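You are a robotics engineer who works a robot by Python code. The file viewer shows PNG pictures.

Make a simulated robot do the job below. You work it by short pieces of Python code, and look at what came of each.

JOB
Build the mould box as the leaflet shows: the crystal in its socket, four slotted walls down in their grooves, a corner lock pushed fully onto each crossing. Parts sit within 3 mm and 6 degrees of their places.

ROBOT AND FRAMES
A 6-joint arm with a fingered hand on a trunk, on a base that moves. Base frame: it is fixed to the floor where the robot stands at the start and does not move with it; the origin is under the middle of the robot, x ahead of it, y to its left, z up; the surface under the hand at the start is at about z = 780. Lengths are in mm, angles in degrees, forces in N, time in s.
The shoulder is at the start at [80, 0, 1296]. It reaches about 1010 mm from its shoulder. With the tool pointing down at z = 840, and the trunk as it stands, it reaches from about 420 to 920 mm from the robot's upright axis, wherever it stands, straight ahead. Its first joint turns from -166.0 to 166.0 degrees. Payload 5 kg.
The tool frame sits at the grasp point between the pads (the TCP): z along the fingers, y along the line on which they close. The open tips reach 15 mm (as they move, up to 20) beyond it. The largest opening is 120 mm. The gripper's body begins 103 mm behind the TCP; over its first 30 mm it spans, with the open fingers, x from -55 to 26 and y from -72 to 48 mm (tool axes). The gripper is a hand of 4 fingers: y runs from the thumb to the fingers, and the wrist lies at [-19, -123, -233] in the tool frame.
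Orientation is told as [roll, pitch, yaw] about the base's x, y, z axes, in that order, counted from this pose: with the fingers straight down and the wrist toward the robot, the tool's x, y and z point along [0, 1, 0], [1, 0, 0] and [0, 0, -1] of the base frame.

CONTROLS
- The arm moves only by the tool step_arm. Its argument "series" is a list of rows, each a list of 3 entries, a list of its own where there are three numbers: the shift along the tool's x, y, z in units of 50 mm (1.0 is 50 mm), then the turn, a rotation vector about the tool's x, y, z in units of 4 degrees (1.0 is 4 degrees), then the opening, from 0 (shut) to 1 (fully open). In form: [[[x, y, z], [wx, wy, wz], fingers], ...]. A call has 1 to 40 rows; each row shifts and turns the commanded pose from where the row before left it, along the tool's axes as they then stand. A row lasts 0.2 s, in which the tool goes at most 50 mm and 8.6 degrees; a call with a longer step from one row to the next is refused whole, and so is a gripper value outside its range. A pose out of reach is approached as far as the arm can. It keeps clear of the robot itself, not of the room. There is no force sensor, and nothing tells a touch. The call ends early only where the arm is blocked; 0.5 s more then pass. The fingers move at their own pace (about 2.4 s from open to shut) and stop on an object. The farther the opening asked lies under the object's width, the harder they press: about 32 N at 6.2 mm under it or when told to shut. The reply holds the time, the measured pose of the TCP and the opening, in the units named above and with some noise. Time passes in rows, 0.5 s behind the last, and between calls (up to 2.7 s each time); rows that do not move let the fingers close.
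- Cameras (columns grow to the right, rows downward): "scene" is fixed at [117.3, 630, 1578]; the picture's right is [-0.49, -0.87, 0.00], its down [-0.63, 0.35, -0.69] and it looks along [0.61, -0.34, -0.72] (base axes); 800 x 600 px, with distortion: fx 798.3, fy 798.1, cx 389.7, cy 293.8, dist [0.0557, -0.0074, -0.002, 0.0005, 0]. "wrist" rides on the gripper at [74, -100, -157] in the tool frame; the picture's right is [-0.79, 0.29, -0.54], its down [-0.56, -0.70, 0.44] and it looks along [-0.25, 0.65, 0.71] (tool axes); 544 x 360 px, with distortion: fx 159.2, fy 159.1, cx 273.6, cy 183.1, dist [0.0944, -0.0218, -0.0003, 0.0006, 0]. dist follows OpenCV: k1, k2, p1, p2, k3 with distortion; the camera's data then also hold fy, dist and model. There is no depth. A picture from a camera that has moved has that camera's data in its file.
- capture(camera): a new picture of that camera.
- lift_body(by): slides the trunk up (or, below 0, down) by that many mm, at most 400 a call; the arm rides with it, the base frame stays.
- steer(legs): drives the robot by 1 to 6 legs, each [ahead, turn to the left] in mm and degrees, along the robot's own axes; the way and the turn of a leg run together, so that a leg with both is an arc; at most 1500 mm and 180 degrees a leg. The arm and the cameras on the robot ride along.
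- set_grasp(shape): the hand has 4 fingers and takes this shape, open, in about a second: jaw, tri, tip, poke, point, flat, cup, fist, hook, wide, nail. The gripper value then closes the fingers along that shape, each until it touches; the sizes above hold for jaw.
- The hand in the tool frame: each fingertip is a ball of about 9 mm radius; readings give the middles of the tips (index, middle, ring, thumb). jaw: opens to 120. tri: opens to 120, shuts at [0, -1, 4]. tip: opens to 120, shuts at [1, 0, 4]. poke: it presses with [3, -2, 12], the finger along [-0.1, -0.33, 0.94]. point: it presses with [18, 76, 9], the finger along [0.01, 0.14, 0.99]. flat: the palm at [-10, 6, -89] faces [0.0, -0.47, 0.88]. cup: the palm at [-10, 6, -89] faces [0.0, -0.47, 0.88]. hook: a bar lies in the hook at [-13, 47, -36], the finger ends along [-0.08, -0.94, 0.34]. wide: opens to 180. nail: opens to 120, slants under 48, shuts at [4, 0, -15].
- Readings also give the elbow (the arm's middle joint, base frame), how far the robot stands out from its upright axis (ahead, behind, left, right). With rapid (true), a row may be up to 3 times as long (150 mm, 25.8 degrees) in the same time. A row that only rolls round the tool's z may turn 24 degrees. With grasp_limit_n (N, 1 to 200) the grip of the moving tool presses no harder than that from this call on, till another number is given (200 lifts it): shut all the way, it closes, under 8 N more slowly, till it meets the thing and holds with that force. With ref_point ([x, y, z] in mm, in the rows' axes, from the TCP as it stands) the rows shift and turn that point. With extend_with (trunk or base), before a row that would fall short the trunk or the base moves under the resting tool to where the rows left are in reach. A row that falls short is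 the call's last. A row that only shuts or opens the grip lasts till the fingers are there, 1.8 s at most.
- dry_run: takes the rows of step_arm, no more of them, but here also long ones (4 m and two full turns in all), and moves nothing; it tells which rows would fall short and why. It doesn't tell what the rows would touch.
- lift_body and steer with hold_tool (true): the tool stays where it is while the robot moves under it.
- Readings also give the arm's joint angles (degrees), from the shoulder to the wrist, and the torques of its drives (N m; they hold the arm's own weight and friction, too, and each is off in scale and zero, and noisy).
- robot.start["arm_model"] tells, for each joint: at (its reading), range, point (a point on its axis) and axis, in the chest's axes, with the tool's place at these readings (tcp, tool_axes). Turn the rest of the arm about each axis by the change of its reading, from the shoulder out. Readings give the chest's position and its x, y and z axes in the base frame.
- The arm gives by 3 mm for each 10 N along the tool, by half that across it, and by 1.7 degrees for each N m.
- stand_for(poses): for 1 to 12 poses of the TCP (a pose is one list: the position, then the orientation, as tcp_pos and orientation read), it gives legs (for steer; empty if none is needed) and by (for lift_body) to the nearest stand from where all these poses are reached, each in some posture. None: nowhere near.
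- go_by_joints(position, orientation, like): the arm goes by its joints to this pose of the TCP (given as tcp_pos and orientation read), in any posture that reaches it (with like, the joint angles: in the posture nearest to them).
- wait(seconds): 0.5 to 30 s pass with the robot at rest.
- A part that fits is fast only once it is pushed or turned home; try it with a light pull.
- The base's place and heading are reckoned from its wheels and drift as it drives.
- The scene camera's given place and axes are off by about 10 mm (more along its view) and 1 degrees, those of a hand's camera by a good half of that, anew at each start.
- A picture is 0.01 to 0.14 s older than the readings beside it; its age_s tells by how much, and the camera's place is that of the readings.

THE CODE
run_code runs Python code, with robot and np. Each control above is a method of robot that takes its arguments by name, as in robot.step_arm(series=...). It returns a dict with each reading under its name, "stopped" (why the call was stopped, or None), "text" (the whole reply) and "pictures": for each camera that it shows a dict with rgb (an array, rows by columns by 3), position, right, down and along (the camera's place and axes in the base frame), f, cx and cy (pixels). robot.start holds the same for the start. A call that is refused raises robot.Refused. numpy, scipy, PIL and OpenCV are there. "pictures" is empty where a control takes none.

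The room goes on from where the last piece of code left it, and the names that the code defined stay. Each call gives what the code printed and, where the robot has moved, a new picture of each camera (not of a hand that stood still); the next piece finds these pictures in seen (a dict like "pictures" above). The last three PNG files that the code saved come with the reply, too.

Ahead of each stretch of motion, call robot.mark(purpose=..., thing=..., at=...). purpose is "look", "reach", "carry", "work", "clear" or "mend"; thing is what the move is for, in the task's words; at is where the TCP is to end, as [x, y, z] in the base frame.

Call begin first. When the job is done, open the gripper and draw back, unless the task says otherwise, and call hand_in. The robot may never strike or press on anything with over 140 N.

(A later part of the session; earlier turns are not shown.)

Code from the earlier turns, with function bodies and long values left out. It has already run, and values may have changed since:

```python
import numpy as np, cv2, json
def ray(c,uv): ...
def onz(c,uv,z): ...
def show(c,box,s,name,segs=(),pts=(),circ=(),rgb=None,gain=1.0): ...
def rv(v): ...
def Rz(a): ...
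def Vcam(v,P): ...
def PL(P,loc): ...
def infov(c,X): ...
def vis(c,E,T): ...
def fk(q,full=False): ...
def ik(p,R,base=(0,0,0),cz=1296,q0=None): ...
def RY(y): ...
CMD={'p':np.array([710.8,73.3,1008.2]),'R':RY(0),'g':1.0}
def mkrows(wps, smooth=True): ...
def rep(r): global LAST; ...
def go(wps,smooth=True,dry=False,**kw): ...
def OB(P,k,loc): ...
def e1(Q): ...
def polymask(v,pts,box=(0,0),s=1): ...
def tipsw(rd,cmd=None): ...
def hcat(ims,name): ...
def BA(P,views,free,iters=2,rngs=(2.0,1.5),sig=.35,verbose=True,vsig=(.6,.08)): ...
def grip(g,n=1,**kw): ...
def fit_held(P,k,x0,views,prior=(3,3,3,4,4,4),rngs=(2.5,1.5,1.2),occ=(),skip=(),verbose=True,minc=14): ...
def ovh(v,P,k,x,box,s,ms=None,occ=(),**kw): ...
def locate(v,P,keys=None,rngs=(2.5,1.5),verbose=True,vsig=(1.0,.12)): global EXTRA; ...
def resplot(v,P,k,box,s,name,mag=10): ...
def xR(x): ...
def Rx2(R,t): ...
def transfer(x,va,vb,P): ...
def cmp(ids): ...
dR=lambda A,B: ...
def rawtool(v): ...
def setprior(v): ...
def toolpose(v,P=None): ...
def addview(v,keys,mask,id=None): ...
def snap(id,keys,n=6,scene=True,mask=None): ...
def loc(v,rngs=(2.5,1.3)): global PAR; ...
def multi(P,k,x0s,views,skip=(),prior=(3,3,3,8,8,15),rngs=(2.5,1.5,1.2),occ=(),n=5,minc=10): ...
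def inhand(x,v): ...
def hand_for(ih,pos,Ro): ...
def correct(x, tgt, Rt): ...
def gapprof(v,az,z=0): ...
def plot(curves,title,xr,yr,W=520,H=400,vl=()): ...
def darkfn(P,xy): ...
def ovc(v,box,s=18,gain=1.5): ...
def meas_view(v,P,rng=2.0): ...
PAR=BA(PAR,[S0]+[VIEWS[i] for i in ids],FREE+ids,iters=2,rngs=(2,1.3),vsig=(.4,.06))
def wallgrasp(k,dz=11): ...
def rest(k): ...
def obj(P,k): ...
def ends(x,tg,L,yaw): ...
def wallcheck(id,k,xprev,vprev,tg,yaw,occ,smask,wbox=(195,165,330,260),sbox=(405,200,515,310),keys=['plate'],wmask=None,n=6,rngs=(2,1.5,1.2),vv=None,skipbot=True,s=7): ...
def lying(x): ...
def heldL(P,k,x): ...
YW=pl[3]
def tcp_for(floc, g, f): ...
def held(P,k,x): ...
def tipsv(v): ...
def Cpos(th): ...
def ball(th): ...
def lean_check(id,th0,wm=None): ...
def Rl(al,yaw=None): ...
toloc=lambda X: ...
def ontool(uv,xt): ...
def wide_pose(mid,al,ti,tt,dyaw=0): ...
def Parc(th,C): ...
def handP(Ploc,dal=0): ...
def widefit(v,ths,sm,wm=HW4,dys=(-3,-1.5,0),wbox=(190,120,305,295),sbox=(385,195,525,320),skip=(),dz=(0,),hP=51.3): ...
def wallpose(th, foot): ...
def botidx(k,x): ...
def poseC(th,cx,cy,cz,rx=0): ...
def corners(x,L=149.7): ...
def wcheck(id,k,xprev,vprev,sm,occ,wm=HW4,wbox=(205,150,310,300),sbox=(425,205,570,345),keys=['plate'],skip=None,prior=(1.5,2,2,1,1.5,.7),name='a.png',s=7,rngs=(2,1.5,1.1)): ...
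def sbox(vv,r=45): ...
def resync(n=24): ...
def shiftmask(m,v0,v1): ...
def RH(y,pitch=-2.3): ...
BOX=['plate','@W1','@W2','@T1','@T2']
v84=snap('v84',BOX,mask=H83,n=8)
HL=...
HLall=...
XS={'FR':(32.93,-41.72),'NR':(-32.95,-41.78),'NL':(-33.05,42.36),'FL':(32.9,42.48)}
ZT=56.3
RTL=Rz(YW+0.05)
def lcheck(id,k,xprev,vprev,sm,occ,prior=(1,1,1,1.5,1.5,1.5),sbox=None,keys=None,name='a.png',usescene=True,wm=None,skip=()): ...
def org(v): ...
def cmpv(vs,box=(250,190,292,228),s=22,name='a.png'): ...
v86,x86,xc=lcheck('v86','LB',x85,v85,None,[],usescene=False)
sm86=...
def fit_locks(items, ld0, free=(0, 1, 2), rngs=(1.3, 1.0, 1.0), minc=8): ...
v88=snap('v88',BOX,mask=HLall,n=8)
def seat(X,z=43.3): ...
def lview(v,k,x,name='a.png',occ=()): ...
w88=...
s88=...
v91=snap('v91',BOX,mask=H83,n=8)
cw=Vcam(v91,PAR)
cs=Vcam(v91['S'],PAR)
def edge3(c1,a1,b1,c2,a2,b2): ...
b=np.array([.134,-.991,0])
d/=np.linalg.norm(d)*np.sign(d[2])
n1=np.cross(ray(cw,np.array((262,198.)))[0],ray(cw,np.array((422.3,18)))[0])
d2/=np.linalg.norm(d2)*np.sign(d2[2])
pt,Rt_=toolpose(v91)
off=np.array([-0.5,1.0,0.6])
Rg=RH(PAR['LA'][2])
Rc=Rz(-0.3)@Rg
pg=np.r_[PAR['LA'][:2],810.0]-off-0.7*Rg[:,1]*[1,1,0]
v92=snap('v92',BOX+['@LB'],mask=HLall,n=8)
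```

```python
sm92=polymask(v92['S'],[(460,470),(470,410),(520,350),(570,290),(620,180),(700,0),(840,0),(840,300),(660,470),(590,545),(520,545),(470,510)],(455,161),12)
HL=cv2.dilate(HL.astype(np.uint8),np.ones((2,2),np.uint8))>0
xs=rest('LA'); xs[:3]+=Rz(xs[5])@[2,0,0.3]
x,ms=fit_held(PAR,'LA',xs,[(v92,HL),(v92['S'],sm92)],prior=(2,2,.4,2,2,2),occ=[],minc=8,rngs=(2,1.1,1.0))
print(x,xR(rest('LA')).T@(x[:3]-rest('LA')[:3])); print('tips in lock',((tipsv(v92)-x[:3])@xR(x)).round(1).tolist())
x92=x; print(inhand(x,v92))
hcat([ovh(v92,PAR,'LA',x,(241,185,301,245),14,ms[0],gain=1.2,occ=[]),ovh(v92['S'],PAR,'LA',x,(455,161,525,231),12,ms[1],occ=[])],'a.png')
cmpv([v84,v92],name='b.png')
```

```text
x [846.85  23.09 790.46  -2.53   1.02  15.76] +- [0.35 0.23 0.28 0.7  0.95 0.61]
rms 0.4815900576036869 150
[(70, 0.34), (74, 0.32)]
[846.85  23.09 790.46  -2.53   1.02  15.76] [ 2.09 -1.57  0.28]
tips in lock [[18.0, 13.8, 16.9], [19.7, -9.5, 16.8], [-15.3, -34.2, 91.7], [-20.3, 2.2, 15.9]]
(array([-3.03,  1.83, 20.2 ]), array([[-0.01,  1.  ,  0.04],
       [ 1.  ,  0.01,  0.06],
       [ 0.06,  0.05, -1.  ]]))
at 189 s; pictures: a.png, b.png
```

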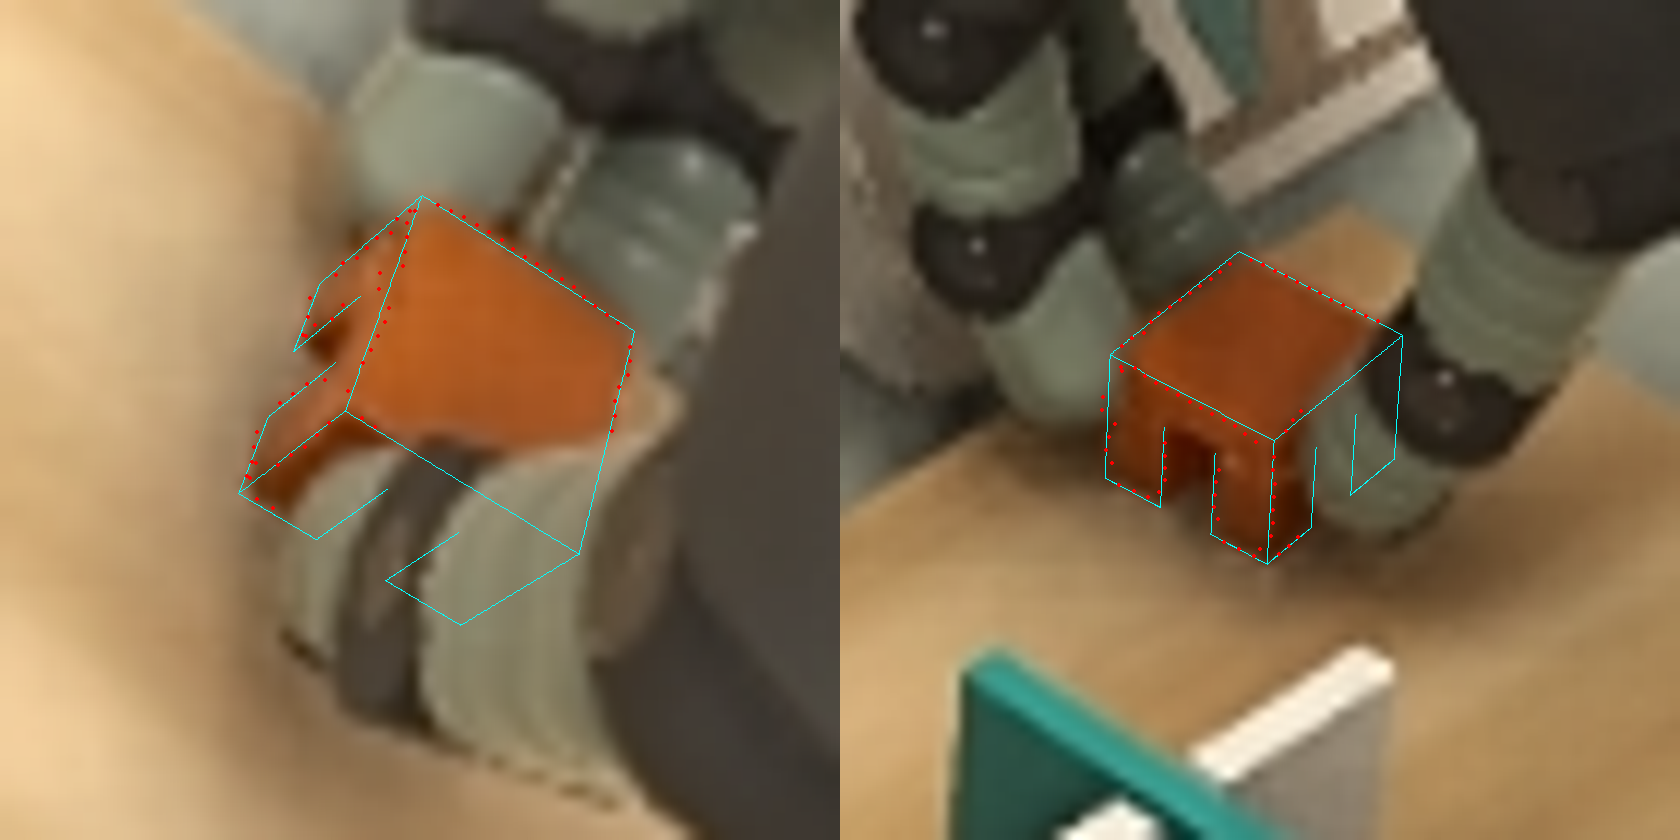

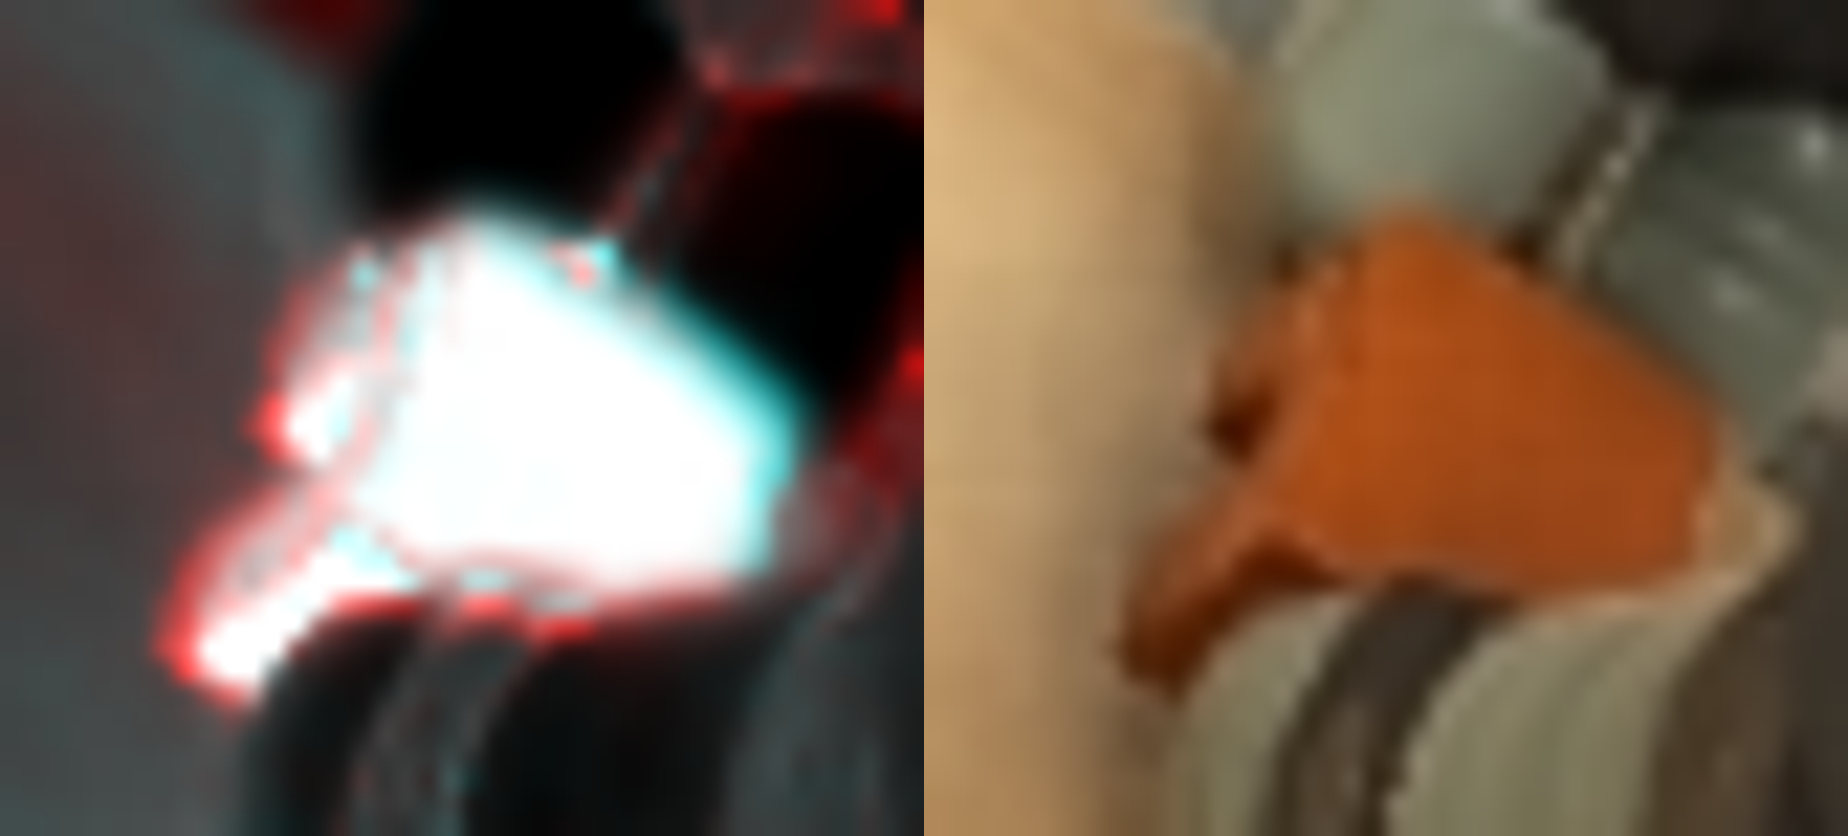

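```python
tgt=PL(PAR,[[*XS['FR'],ZT]])[0]
ph,Rh=hand_for(inhand(x92,v92),tgt,RTL)
robot.mark(purpose='carry',thing='second corner lock',at=[round(float(a),1) for a in ph-[0,0,5]])
p0=CMD['p'].copy()
r=go([(p0+[0,0,6],None,0,1),(p0+[-5,3,28],None,0,2)],grasp_limit_n=20)
v93,x93,xc=lcheck('v93','LA',x92,v92,shiftmask(sm92,v92,CMD['p']),['@LB'],prior=(.4,1,1,1.5,1.5,1.5))
print(inhand(x93,v93)); cmpv([v92,v93],name='c.png')
```

```text
t 189.9 stopped None tcp [839.7, 26.7, 836.1] [0.1, -2.4, 16.3] err [ 0.47  0.9  -1.3 ] [ 0.12 -0.07  0.1 ] width 24.3
   tips [[11.0, 20.5, 4.0], [-11.7, 20.3, 4.3], [-33.2, -5.9, -78.3], [0.1, -17.4, 3.2]] q [2.6, 41.5, 0.0, 49.9, 14.7, -54.6, -23.5] tau [-0.09, 28.6, 2.77, 7.61, 0.4, 1.14, 0.03] chest [0.8, -0.3, 1375.8]
v93 [-1.19  0.37 -1.1   0.15  0.24  0.  ] +- [0.1  0.1  0.08 0.03 0.03 0.03]
rms 0.4508629253343008 1253
v93 {'plate': (456, 0.39), '@W1': (308, 0.33), '@W2': (73, 0.4), '@T1': (41, 0.79), '@T2': (369, 0.38)}
tool-cmd [0.51 1.65 1.15] [ 0.09 -0.38  0.13]
carried [[ 115.9  -149.81   14.87]] [-2.6   0.89 15.83]
x [842.89  25.62 818.98  -0.58   0.19  15.91] +- [0.28 0.21 0.3  0.62 0.86 0.57]
rms 0.46926614522005816 149
[(69, 0.29), (74, 0.32)]
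fit [[ 115.6  -149.45   15.39]] [-0.58  0.19 15.91] tips [[18.0, 13.6, 16.7], [18.0, -9.1, 16.2], [-12.2, -31.6, 97.2], [-19.8, 2.4, 15.5]]
sbox (np.int64(456), np.int64(146), np.int64(526), np.int64(216))
(array([-2.64,  1.59, 19.66]), array([[-0.01,  1.  ,  0.01],
       [ 1.  ,  0.01,  0.05],
       [ 0.05,  0.01, -1.  ]]))
at 190 s; pictures: scene, wrist, a.png, ba.png, c.png
```

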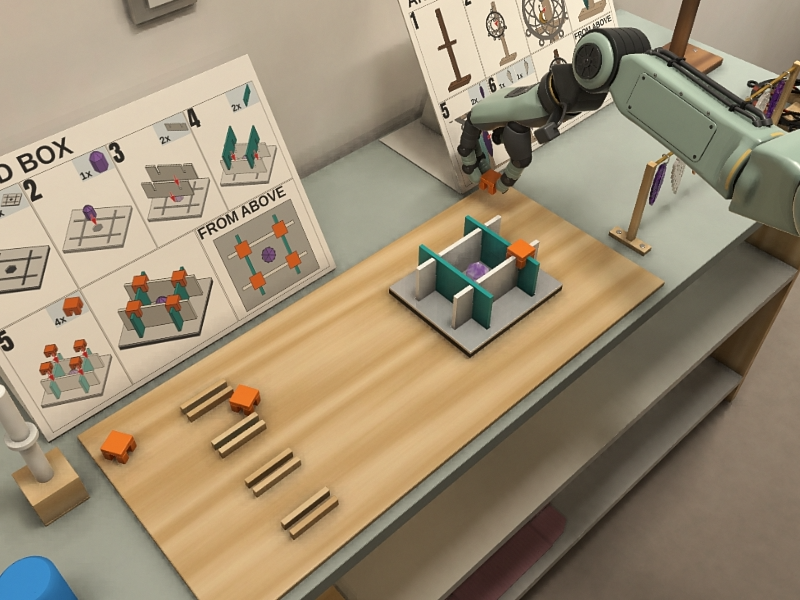

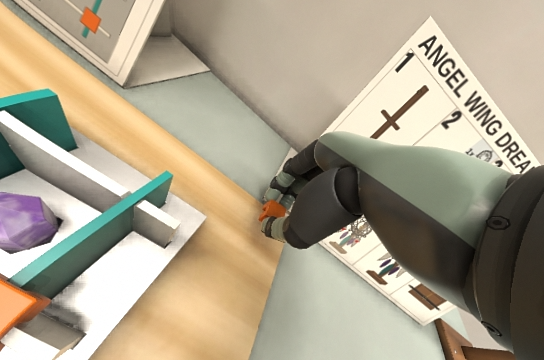

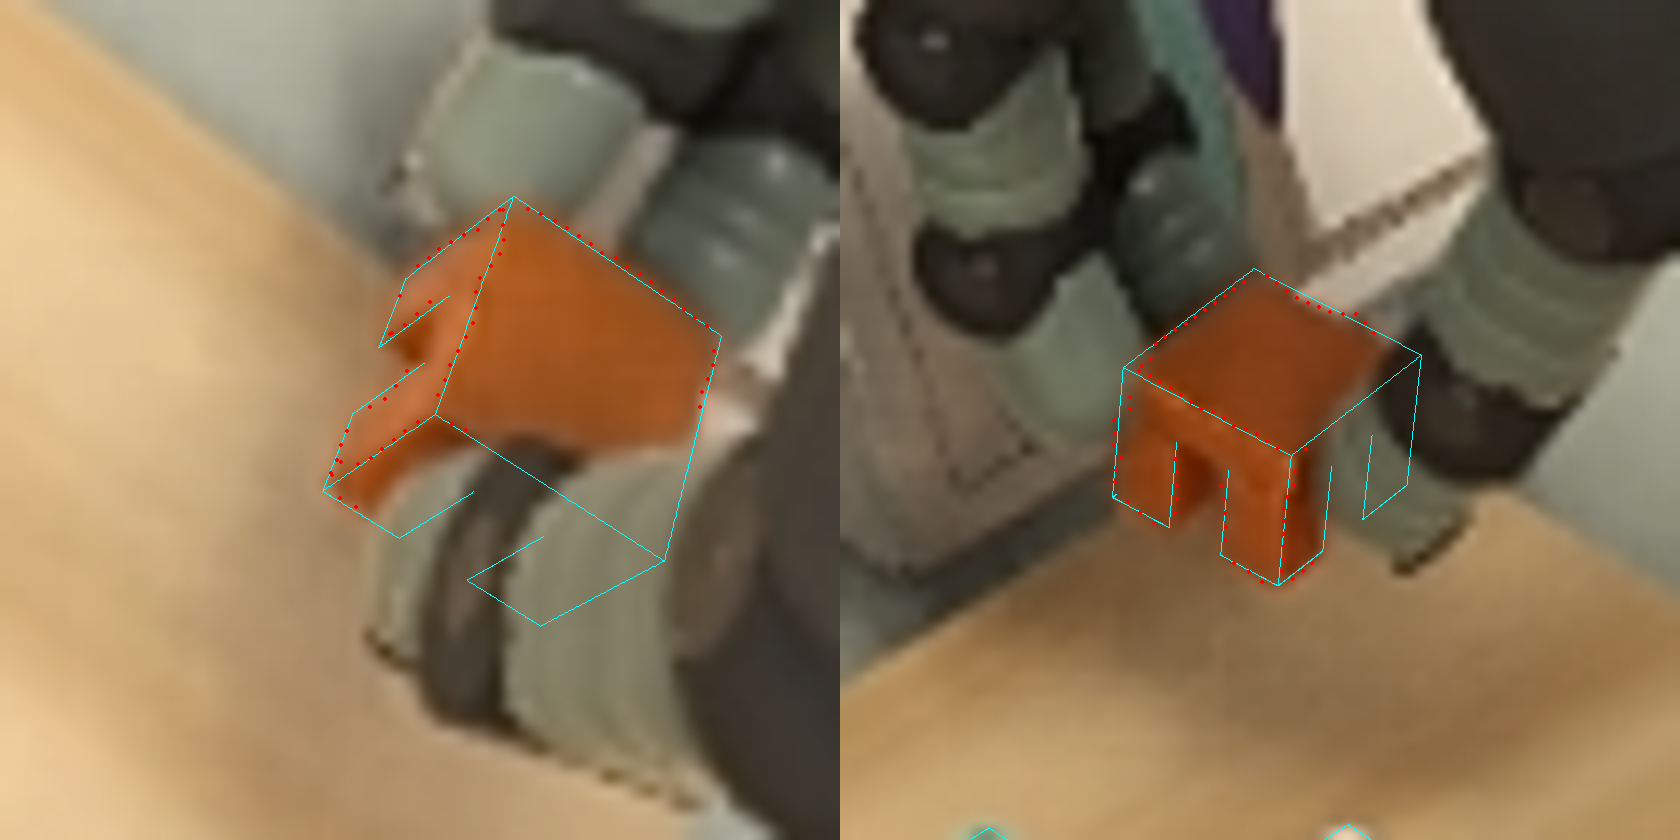

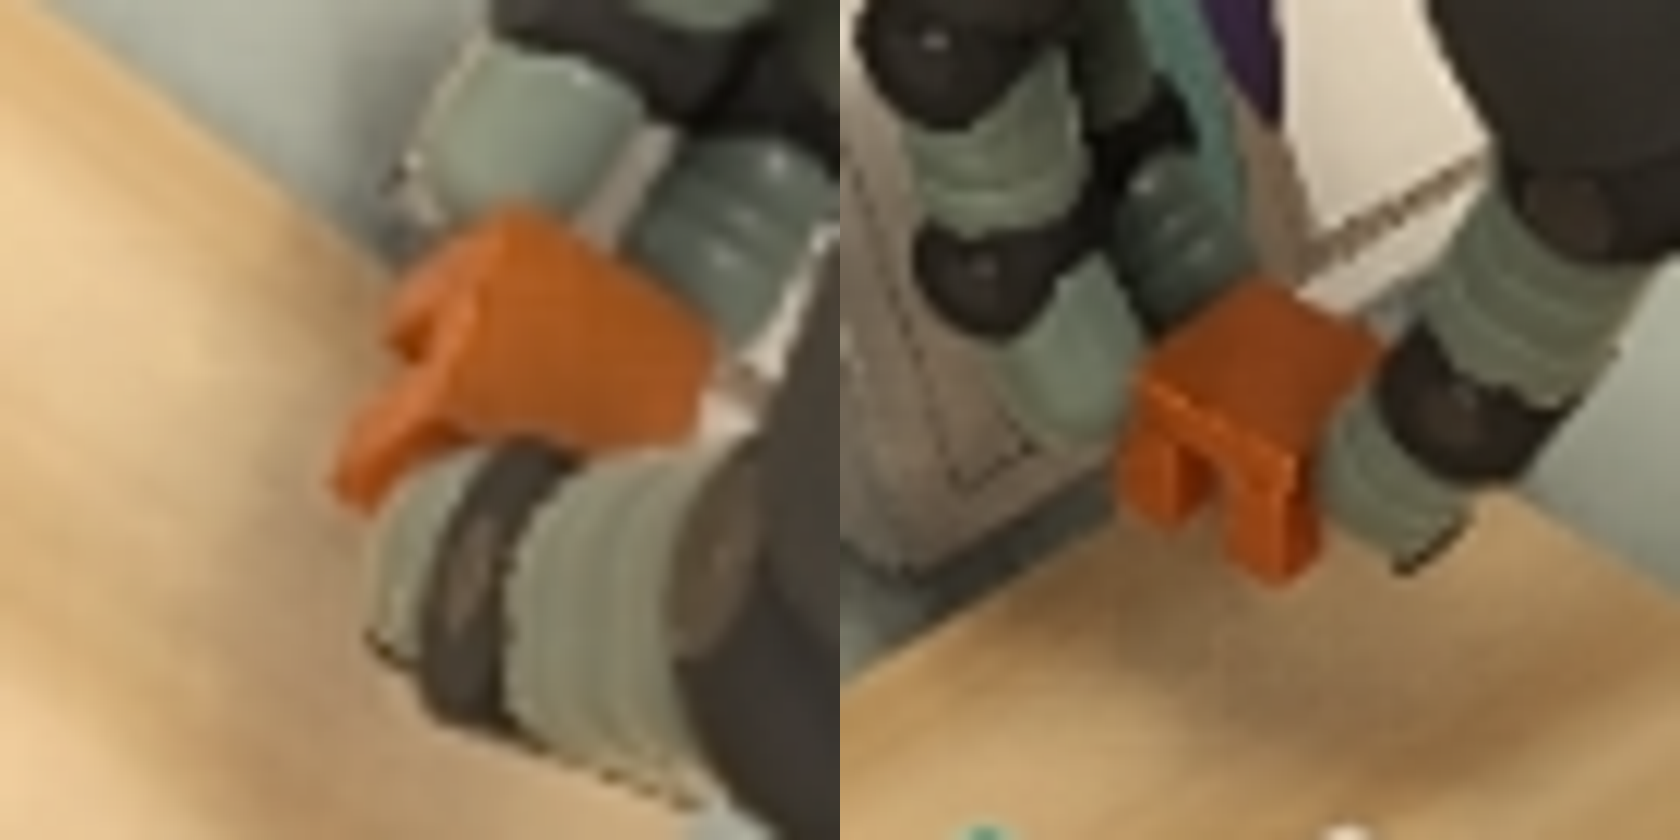

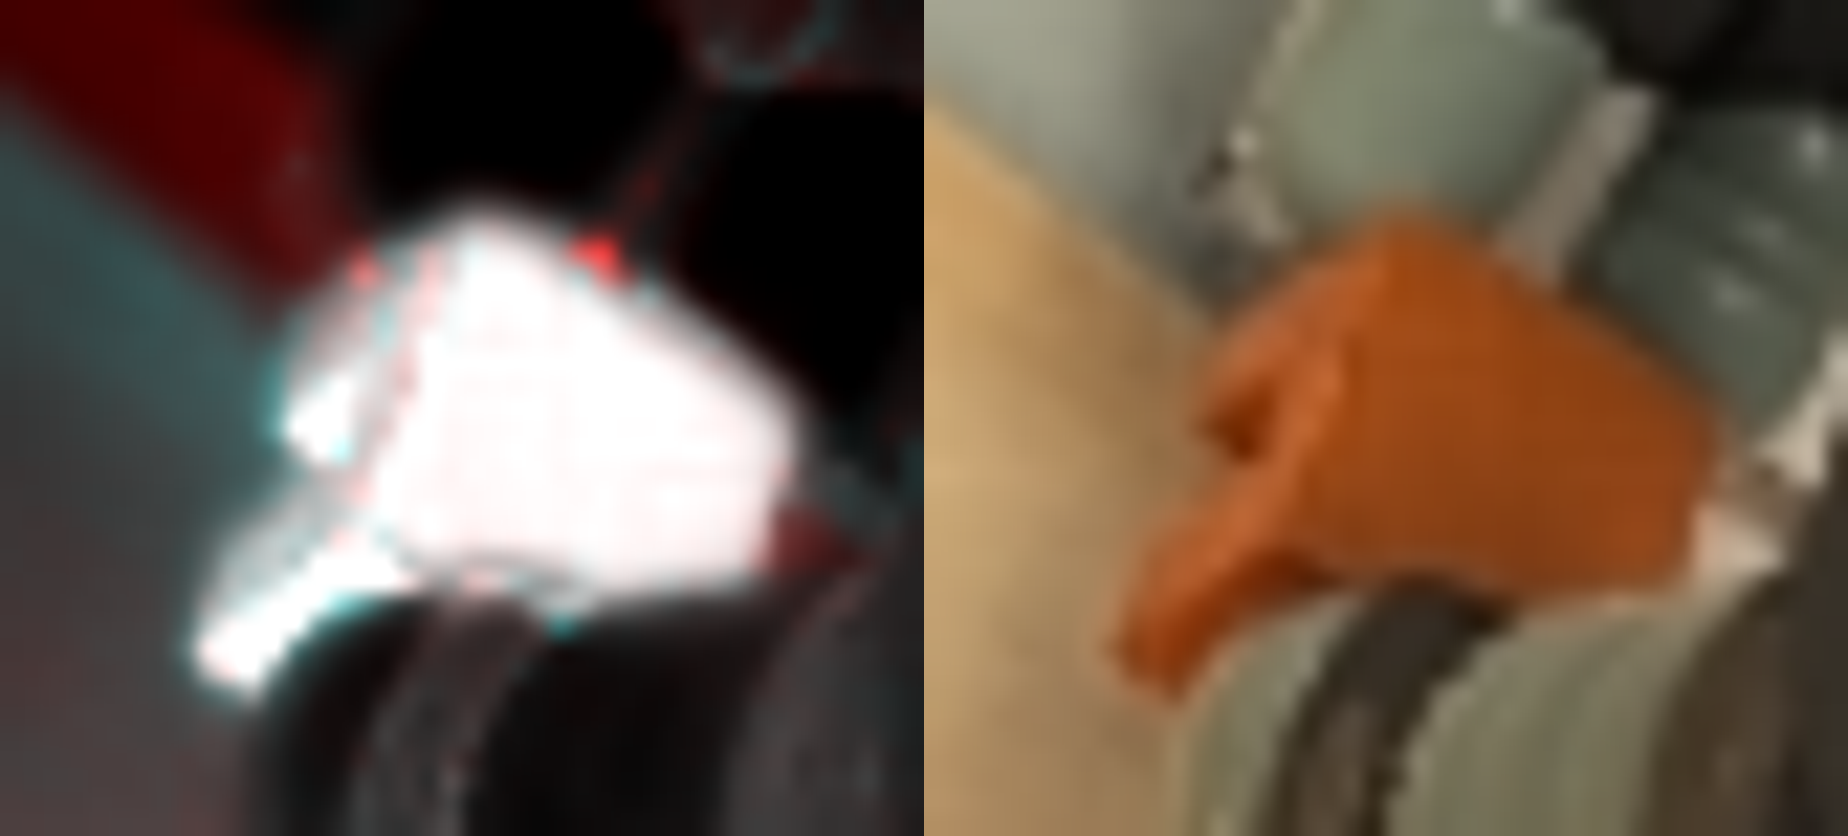

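```python
ihA=inhand(x93,v93); ihA=(np.array([-2.75,1.65,19.95]),ihA[1])
ph,Rh=hand_for(ihA,tgt,RTL); print(ph,dR(Rh,RY(YW)))
Rh=rv([-0.2,0,-0.2])@Rh
pc=ph-np.array([-0.6,0.6,-0.3])
r=go([(np.array([820,44,884.]),RH(15),0,3),(np.array([795,66,894.]),RH(13),0,2),(pc+[7,-7,13],Rh,0,3),(pc+[0,0,4],Rh,0,2)],grasp_limit_n=20)
xa=x93.copy(); pt,Rt_=toolpose(v93); xa[:3]=pt+Rt_@ihA[0]; x93a=xa
v94,x94,xc=lcheck('v94','LA',xa,v93,shiftmask(sm86,v86,CMD['p']),['@LB'],prior=(.25,1,.7,1,1,1))
print(inhand(x94,v94)[0])
```

```text
[739.04 118.67 879.76] [ 1.08 -2.72  0.46]
t 192.4 stopped None tcp [737.4, 118.9, 884.4] [0.2, -2.9, 11.0] err [-2.24  0.83  0.34] [-0.15 -0.09  0.33] width 23.8
   tips [[11.0, 20.5, 4.0], [-10.8, 22.1, 4.1], [-32.3, -5.7, -78.0], [0.1, -17.4, 3.2]] q [-7.9, 24.7, 0.0, 86.9, 2.2, -71.8, -2.9] tau [-0.18, 22.46, 1.87, 7.96, 0.04, 1.19, 0.05] chest [0.7, -0.2, 1375.8]
v94 [-0.75  0.   -0.32 -0.02  0.14  0.01] +- [0.18 0.17 0.13 0.04 0.04 0.04]
rms 0.3258816830808858 1016
v94 {'plate': (458, 0.2), '@W1': (135, 0.25), '@W2': (163, 0.28), '@T1': (199, 0.4), '@T2': (55, 0.32)}
tool-cmd [-1.49  0.86  0.52] [-0.26 -0.13  0.19]
carried [[ 32.12 -41.47  61.15]] [-0.48 -0.04 10.44]
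x [741.12 117.34 865.26   1.03  -0.05  11.41] +- [0.21 0.2  0.26 0.52 0.68 0.48]
rms 0.43647664392043367 163
[(72, 0.27), (85, 0.28)]
fit [[ 32.07 -40.86  61.67]] [ 1.03 -0.05 11.41] tips [[18.2, 13.2, 16.1], [19.6, -8.6, 16.5], [-12.5, -28.4, 97.4], [-19.8, 2.7, 15.2]]
sbox (np.int64(448), np.int64(183), np.int64(518), np.int64(253))
[-2.14  1.63 19.43]
at 192 s; pictures: scene, wrist, a.png, ba.png
```

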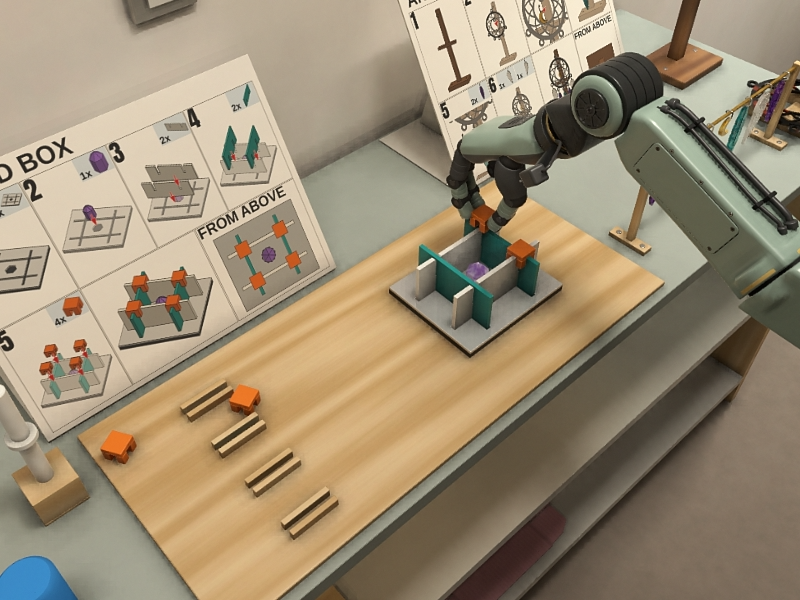

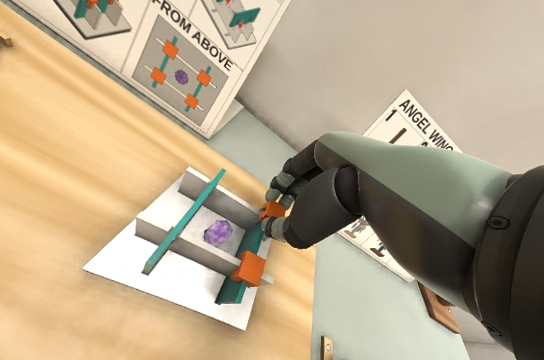

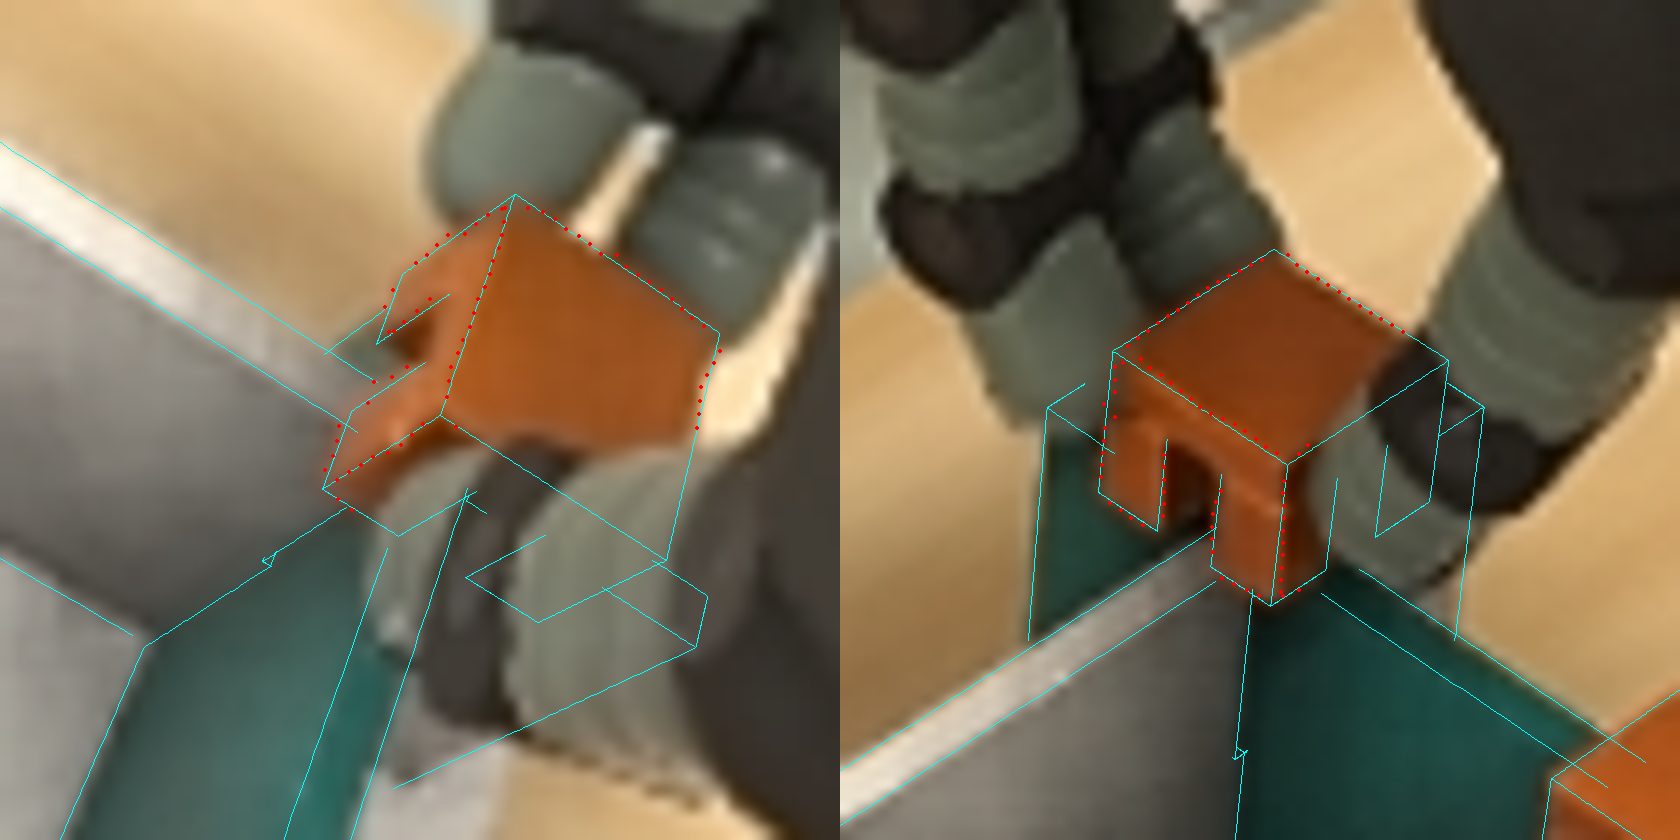

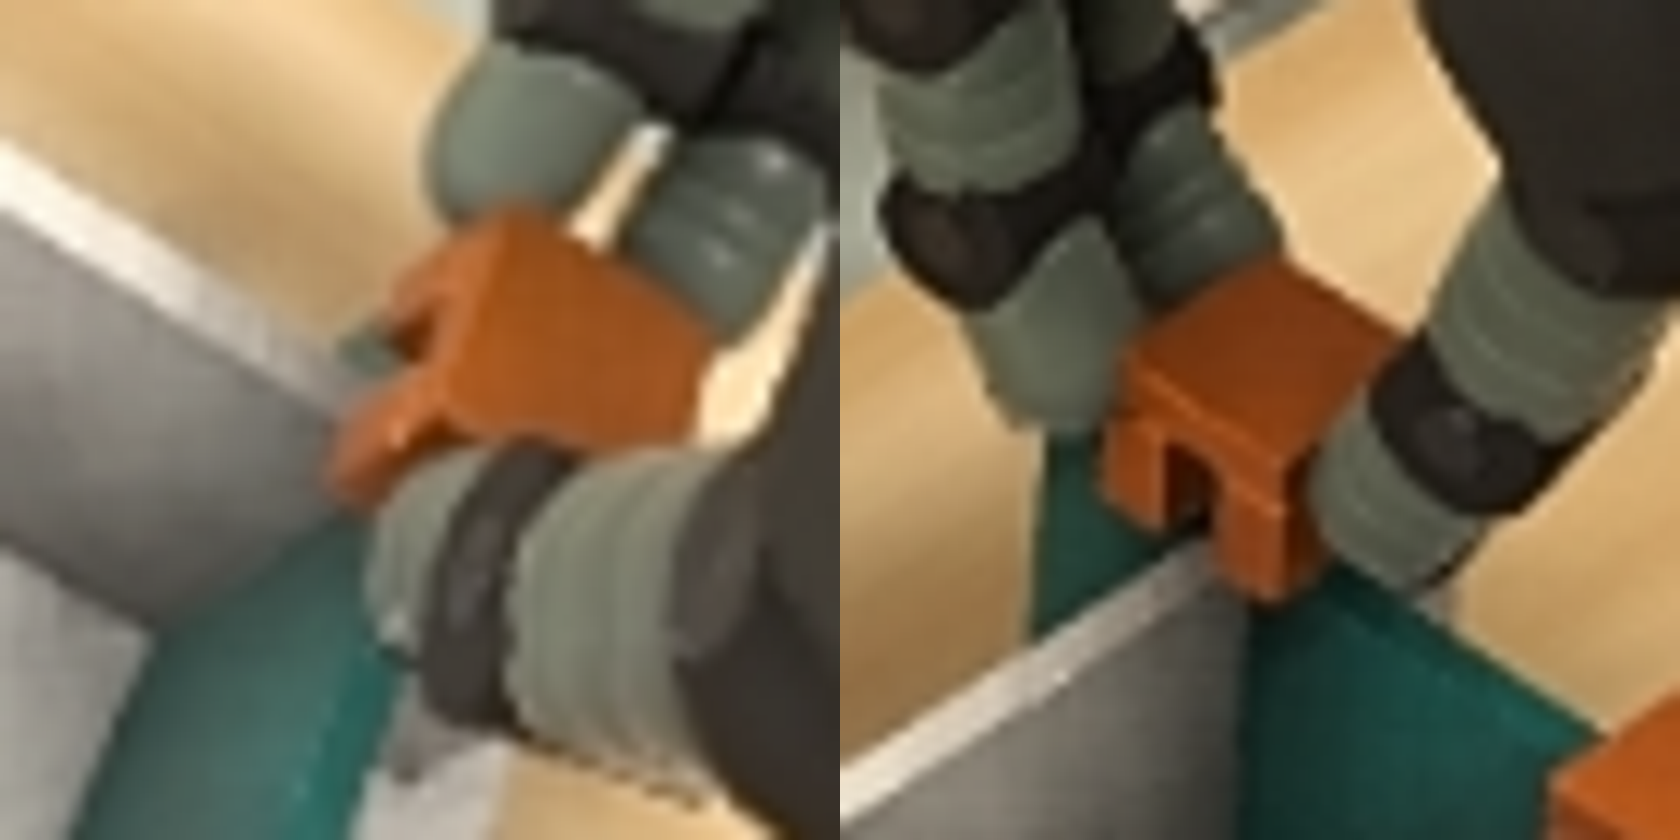

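```python
xa=np.r_[PL(PAR,[[32.1,-41.1,61.4]])[0],0.3,0,10.9]
pA=CMD['p']+Rz(YW)@np.array([0.85,-0.8,-3.0])
r=go([(pA,None,0,2),(pA-[0,0,6.6],None,0,3)],grasp_limit_n=20)
v95,x95,xc=lcheck('v95','LA',xa,v94,shiftmask(sm86,v86,CMD['p']),['@LB'],prior=(.25,1,.7,1,1,1))
print(inhand(x95,v95)[0])
```

```text
t 193.7 stopped None tcp [740.5, 117.6, 874.1] [0.2, -2.8, 11.0] err [-0.12  0.17 -0.36] [-0.17  0.01  0.33] width 23.8
   tips [[11.0, 20.5, 4.0], [-10.8, 22.1, 4.1], [-32.3, -5.7, -78.0], [0.1, -17.4, 3.2]] q [-7.8, 24.6, 0.0, 85.5, 2.3, -70.4, -3.1] tau [0.15, 22.81, 2.4, 8.04, 0.03, 1.22, 0.01] chest [0.7, -0.3, 1375.8]
v95 [-1.21  0.03 -1.03 -0.02  0.04  0.07] +- [0.17 0.16 0.14 0.04 0.04 0.03]
rms 0.34861004897841086 1002
v95 {'plate': (426, 0.19), '@W1': (139, 0.26), '@W2': (174, 0.34), '@T1': (203, 0.41), '@T2': (54, 0.33)}
tool-cmd [-1.15  1.14  0.93] [-0.23 -0.07  0.21]
carried [[ 33.31 -41.67  52.2 ]] [ 0.34  0.05 10.92]
x [742.53 117.14 856.     1.62   0.18  11.54] +- [0.21 0.2  0.26 0.51 0.67 0.48]
rms 0.3945777151310029 161
[(73, 0.26), (82, 0.25)]
fit [[ 33.41 -41.32  52.41]] [ 1.62  0.18 11.54] tips [[18.0, 13.3, 16.1], [19.4, -8.6, 16.7], [-13.0, -27.6, 97.7], [-20.0, 2.8, 15.2]]
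sbox (np.int64(447), np.int64(188), np.int64(517), np.int64(258))
[-2.03  1.76 19.5 ]
at 194 s; pictures: scene, wrist, a.png, ba.png
```

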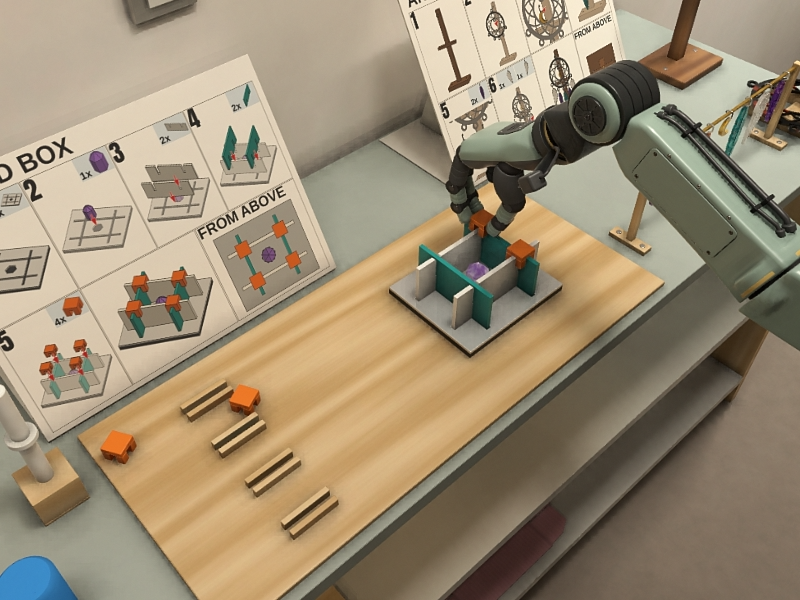

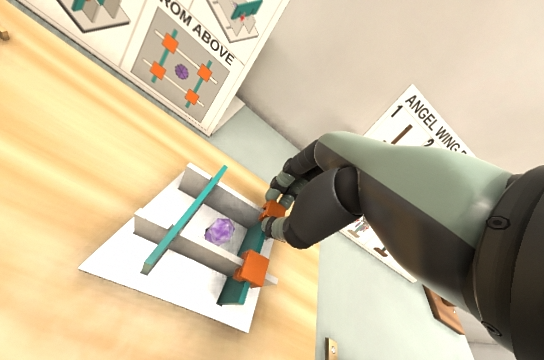

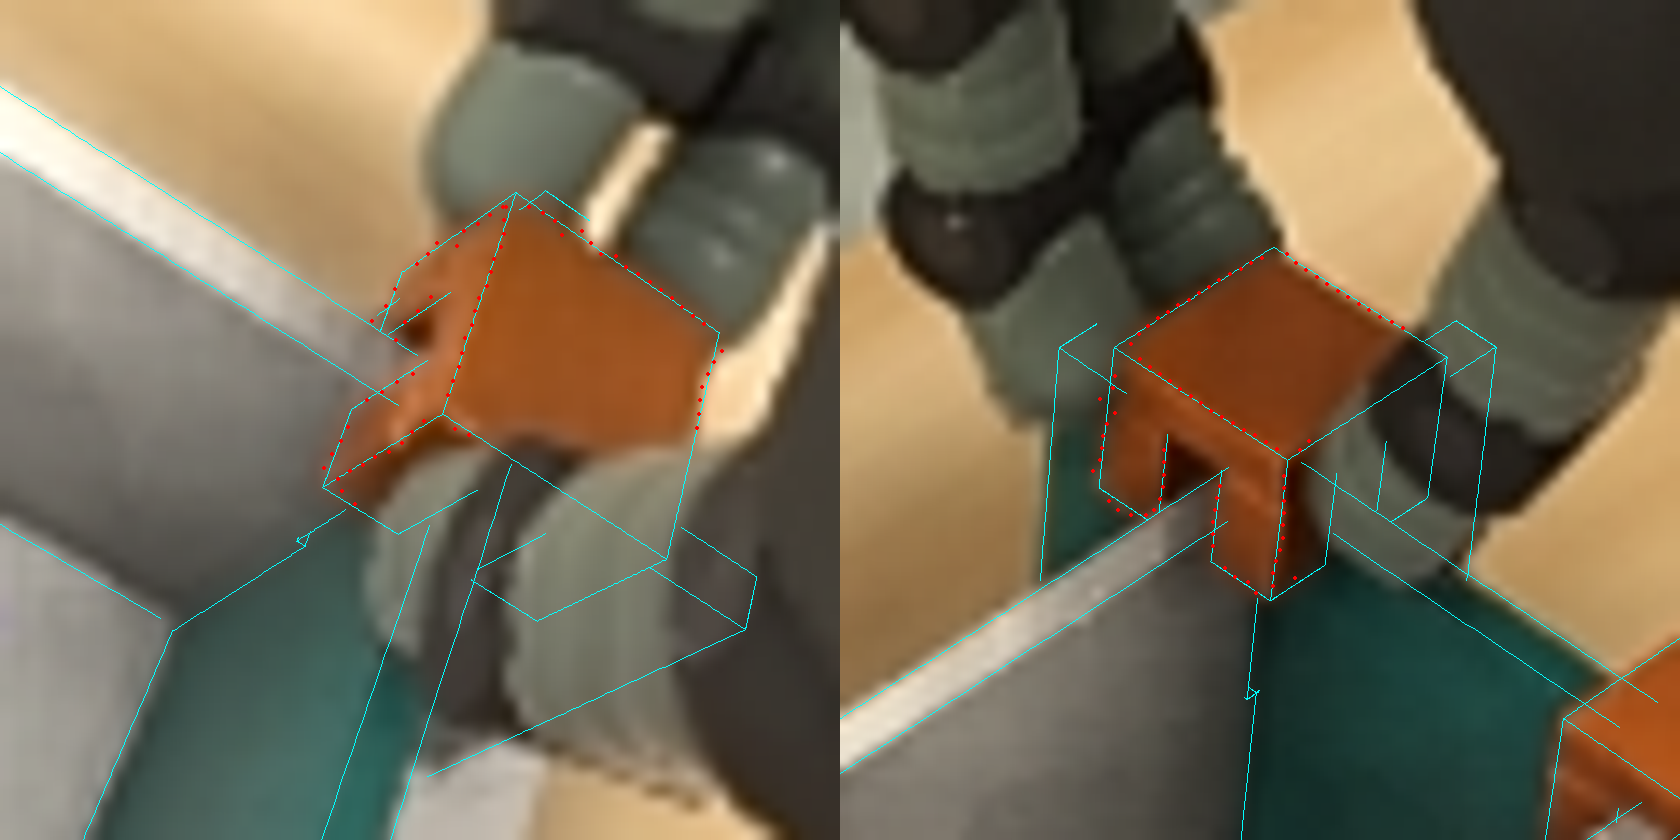

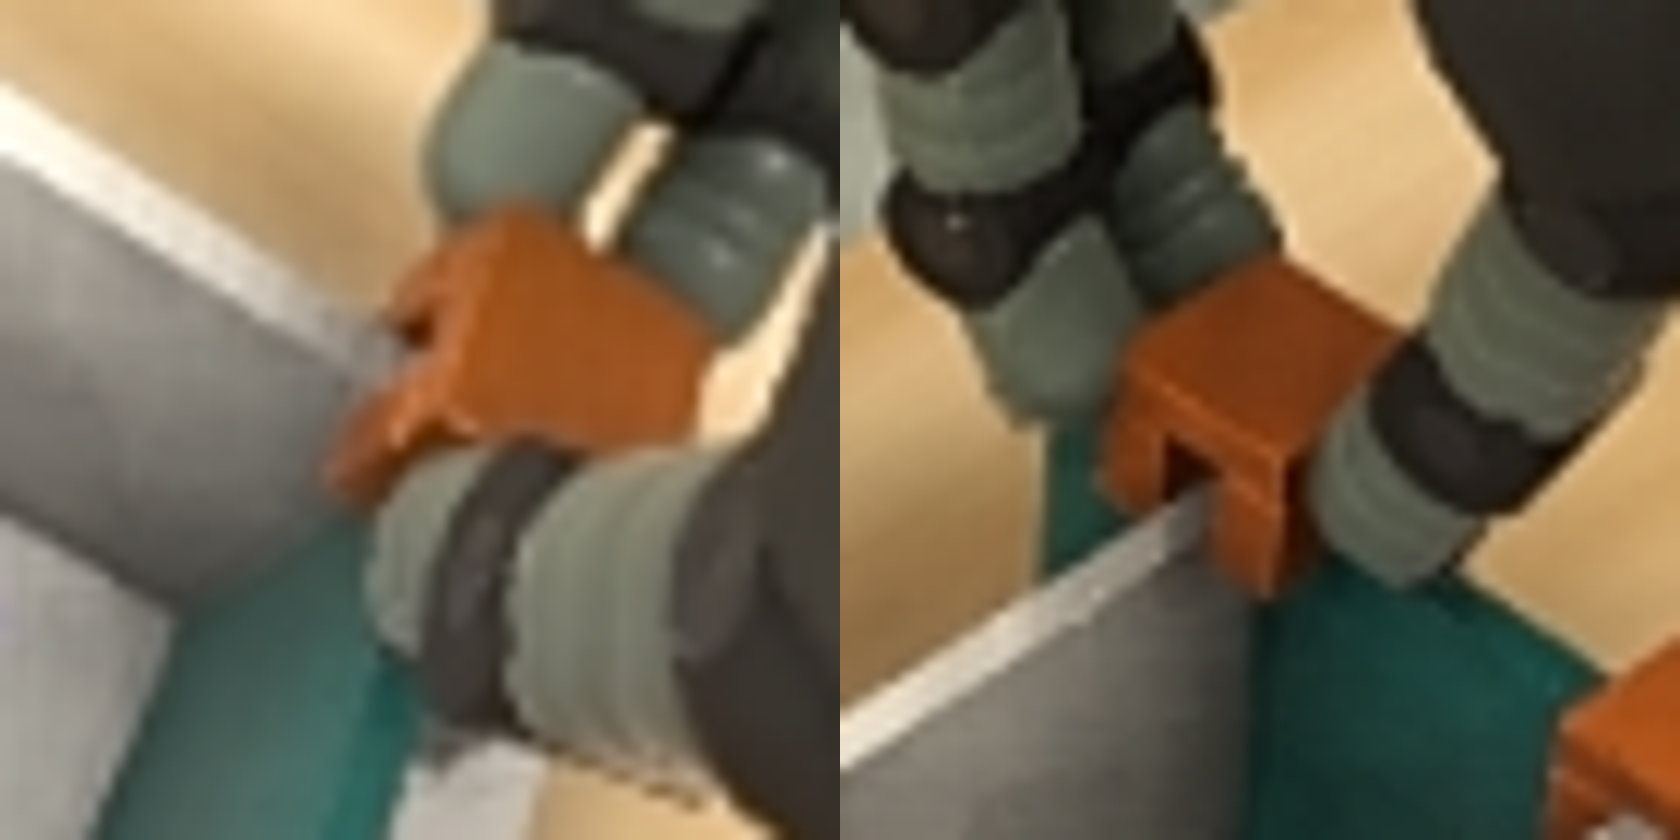

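```python
p1=CMD['p']+Rz(YW)@np.array([-0.2,-0.1,-0.9])
r=go([(p1,None,.15,1),(None,None,.19,1),(None,None,.23,1),(None,None,.27,1)],grasp_limit_n=20)
v96=snap('v96',BOX,mask=HLall,n=8); v96['occ']=BOX+['CS','@LB','@LA']; loc(v96)
x,ms=fit_held(PAR,'LA',seat('FR'),[(v96,w88),(v96['S'],shiftmask(s88,v88,CMD['p']))],prior=(.6,.6,2,1.5,1.5,2),occ=['@W1','@T2'],minc=8,rngs=(1.3,1.0))
print(toloc(x[:3]),x[3:]); PAR['@LA']=x
lview(v96,'LA',x)
```

```text
t 195.6 stopped None tcp [739.3, 117.0, 874.5] [0.2, -2.9, 11.0] err [-1.14 -0.3   0.94] [-0.15 -0.09  0.33] width 31.1
   tips [[11.6, 23.8, 5.3], [-12.2, 25.6, 4.3], [-32.3, -5.7, -78.0], [0.0, -21.0, 2.6]] q [-7.8, 24.5, 0.0, 85.5, 2.3, -70.4, -3.1] tau [0.94, 20.57, 1.99, 6.59, -0.07, 0.82, -0.07] chest [0.4, -0.3, 1375.8]
v96 [-0.87 -0.4  -0.93  0.    0.09 -0.01] +- [0.17 0.16 0.14 0.04 0.04 0.04]
rms 0.3493082954552579 983
v96 {'plate': (421, 0.2), '@W1': (134, 0.22), '@W2': (173, 0.3), '@T1': (203, 0.4), '@T2': (46, 0.57)}
tool-cmd [-1.56  1.28  1.71] [-0.17 -0.09  0.22]
x [742.47 116.86 846.64   1.47  -0.    10.92] +- [0.34 0.24 0.37 0.59 0.7  0.58]
rms 0.3252813764262358 152
[(66, 0.2), (80, 0.21)]
[[ 33.31 -41.58  43.05]] [ 1.47 -0.   10.92]
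(np.int64(239), np.int64(186), np.int64(299), np.int64(246)) (np.int64(447), np.int64(193), np.int64(517), np.int64(263))
at 196 s; pictures: scene, wrist, a.png, ba.png
```

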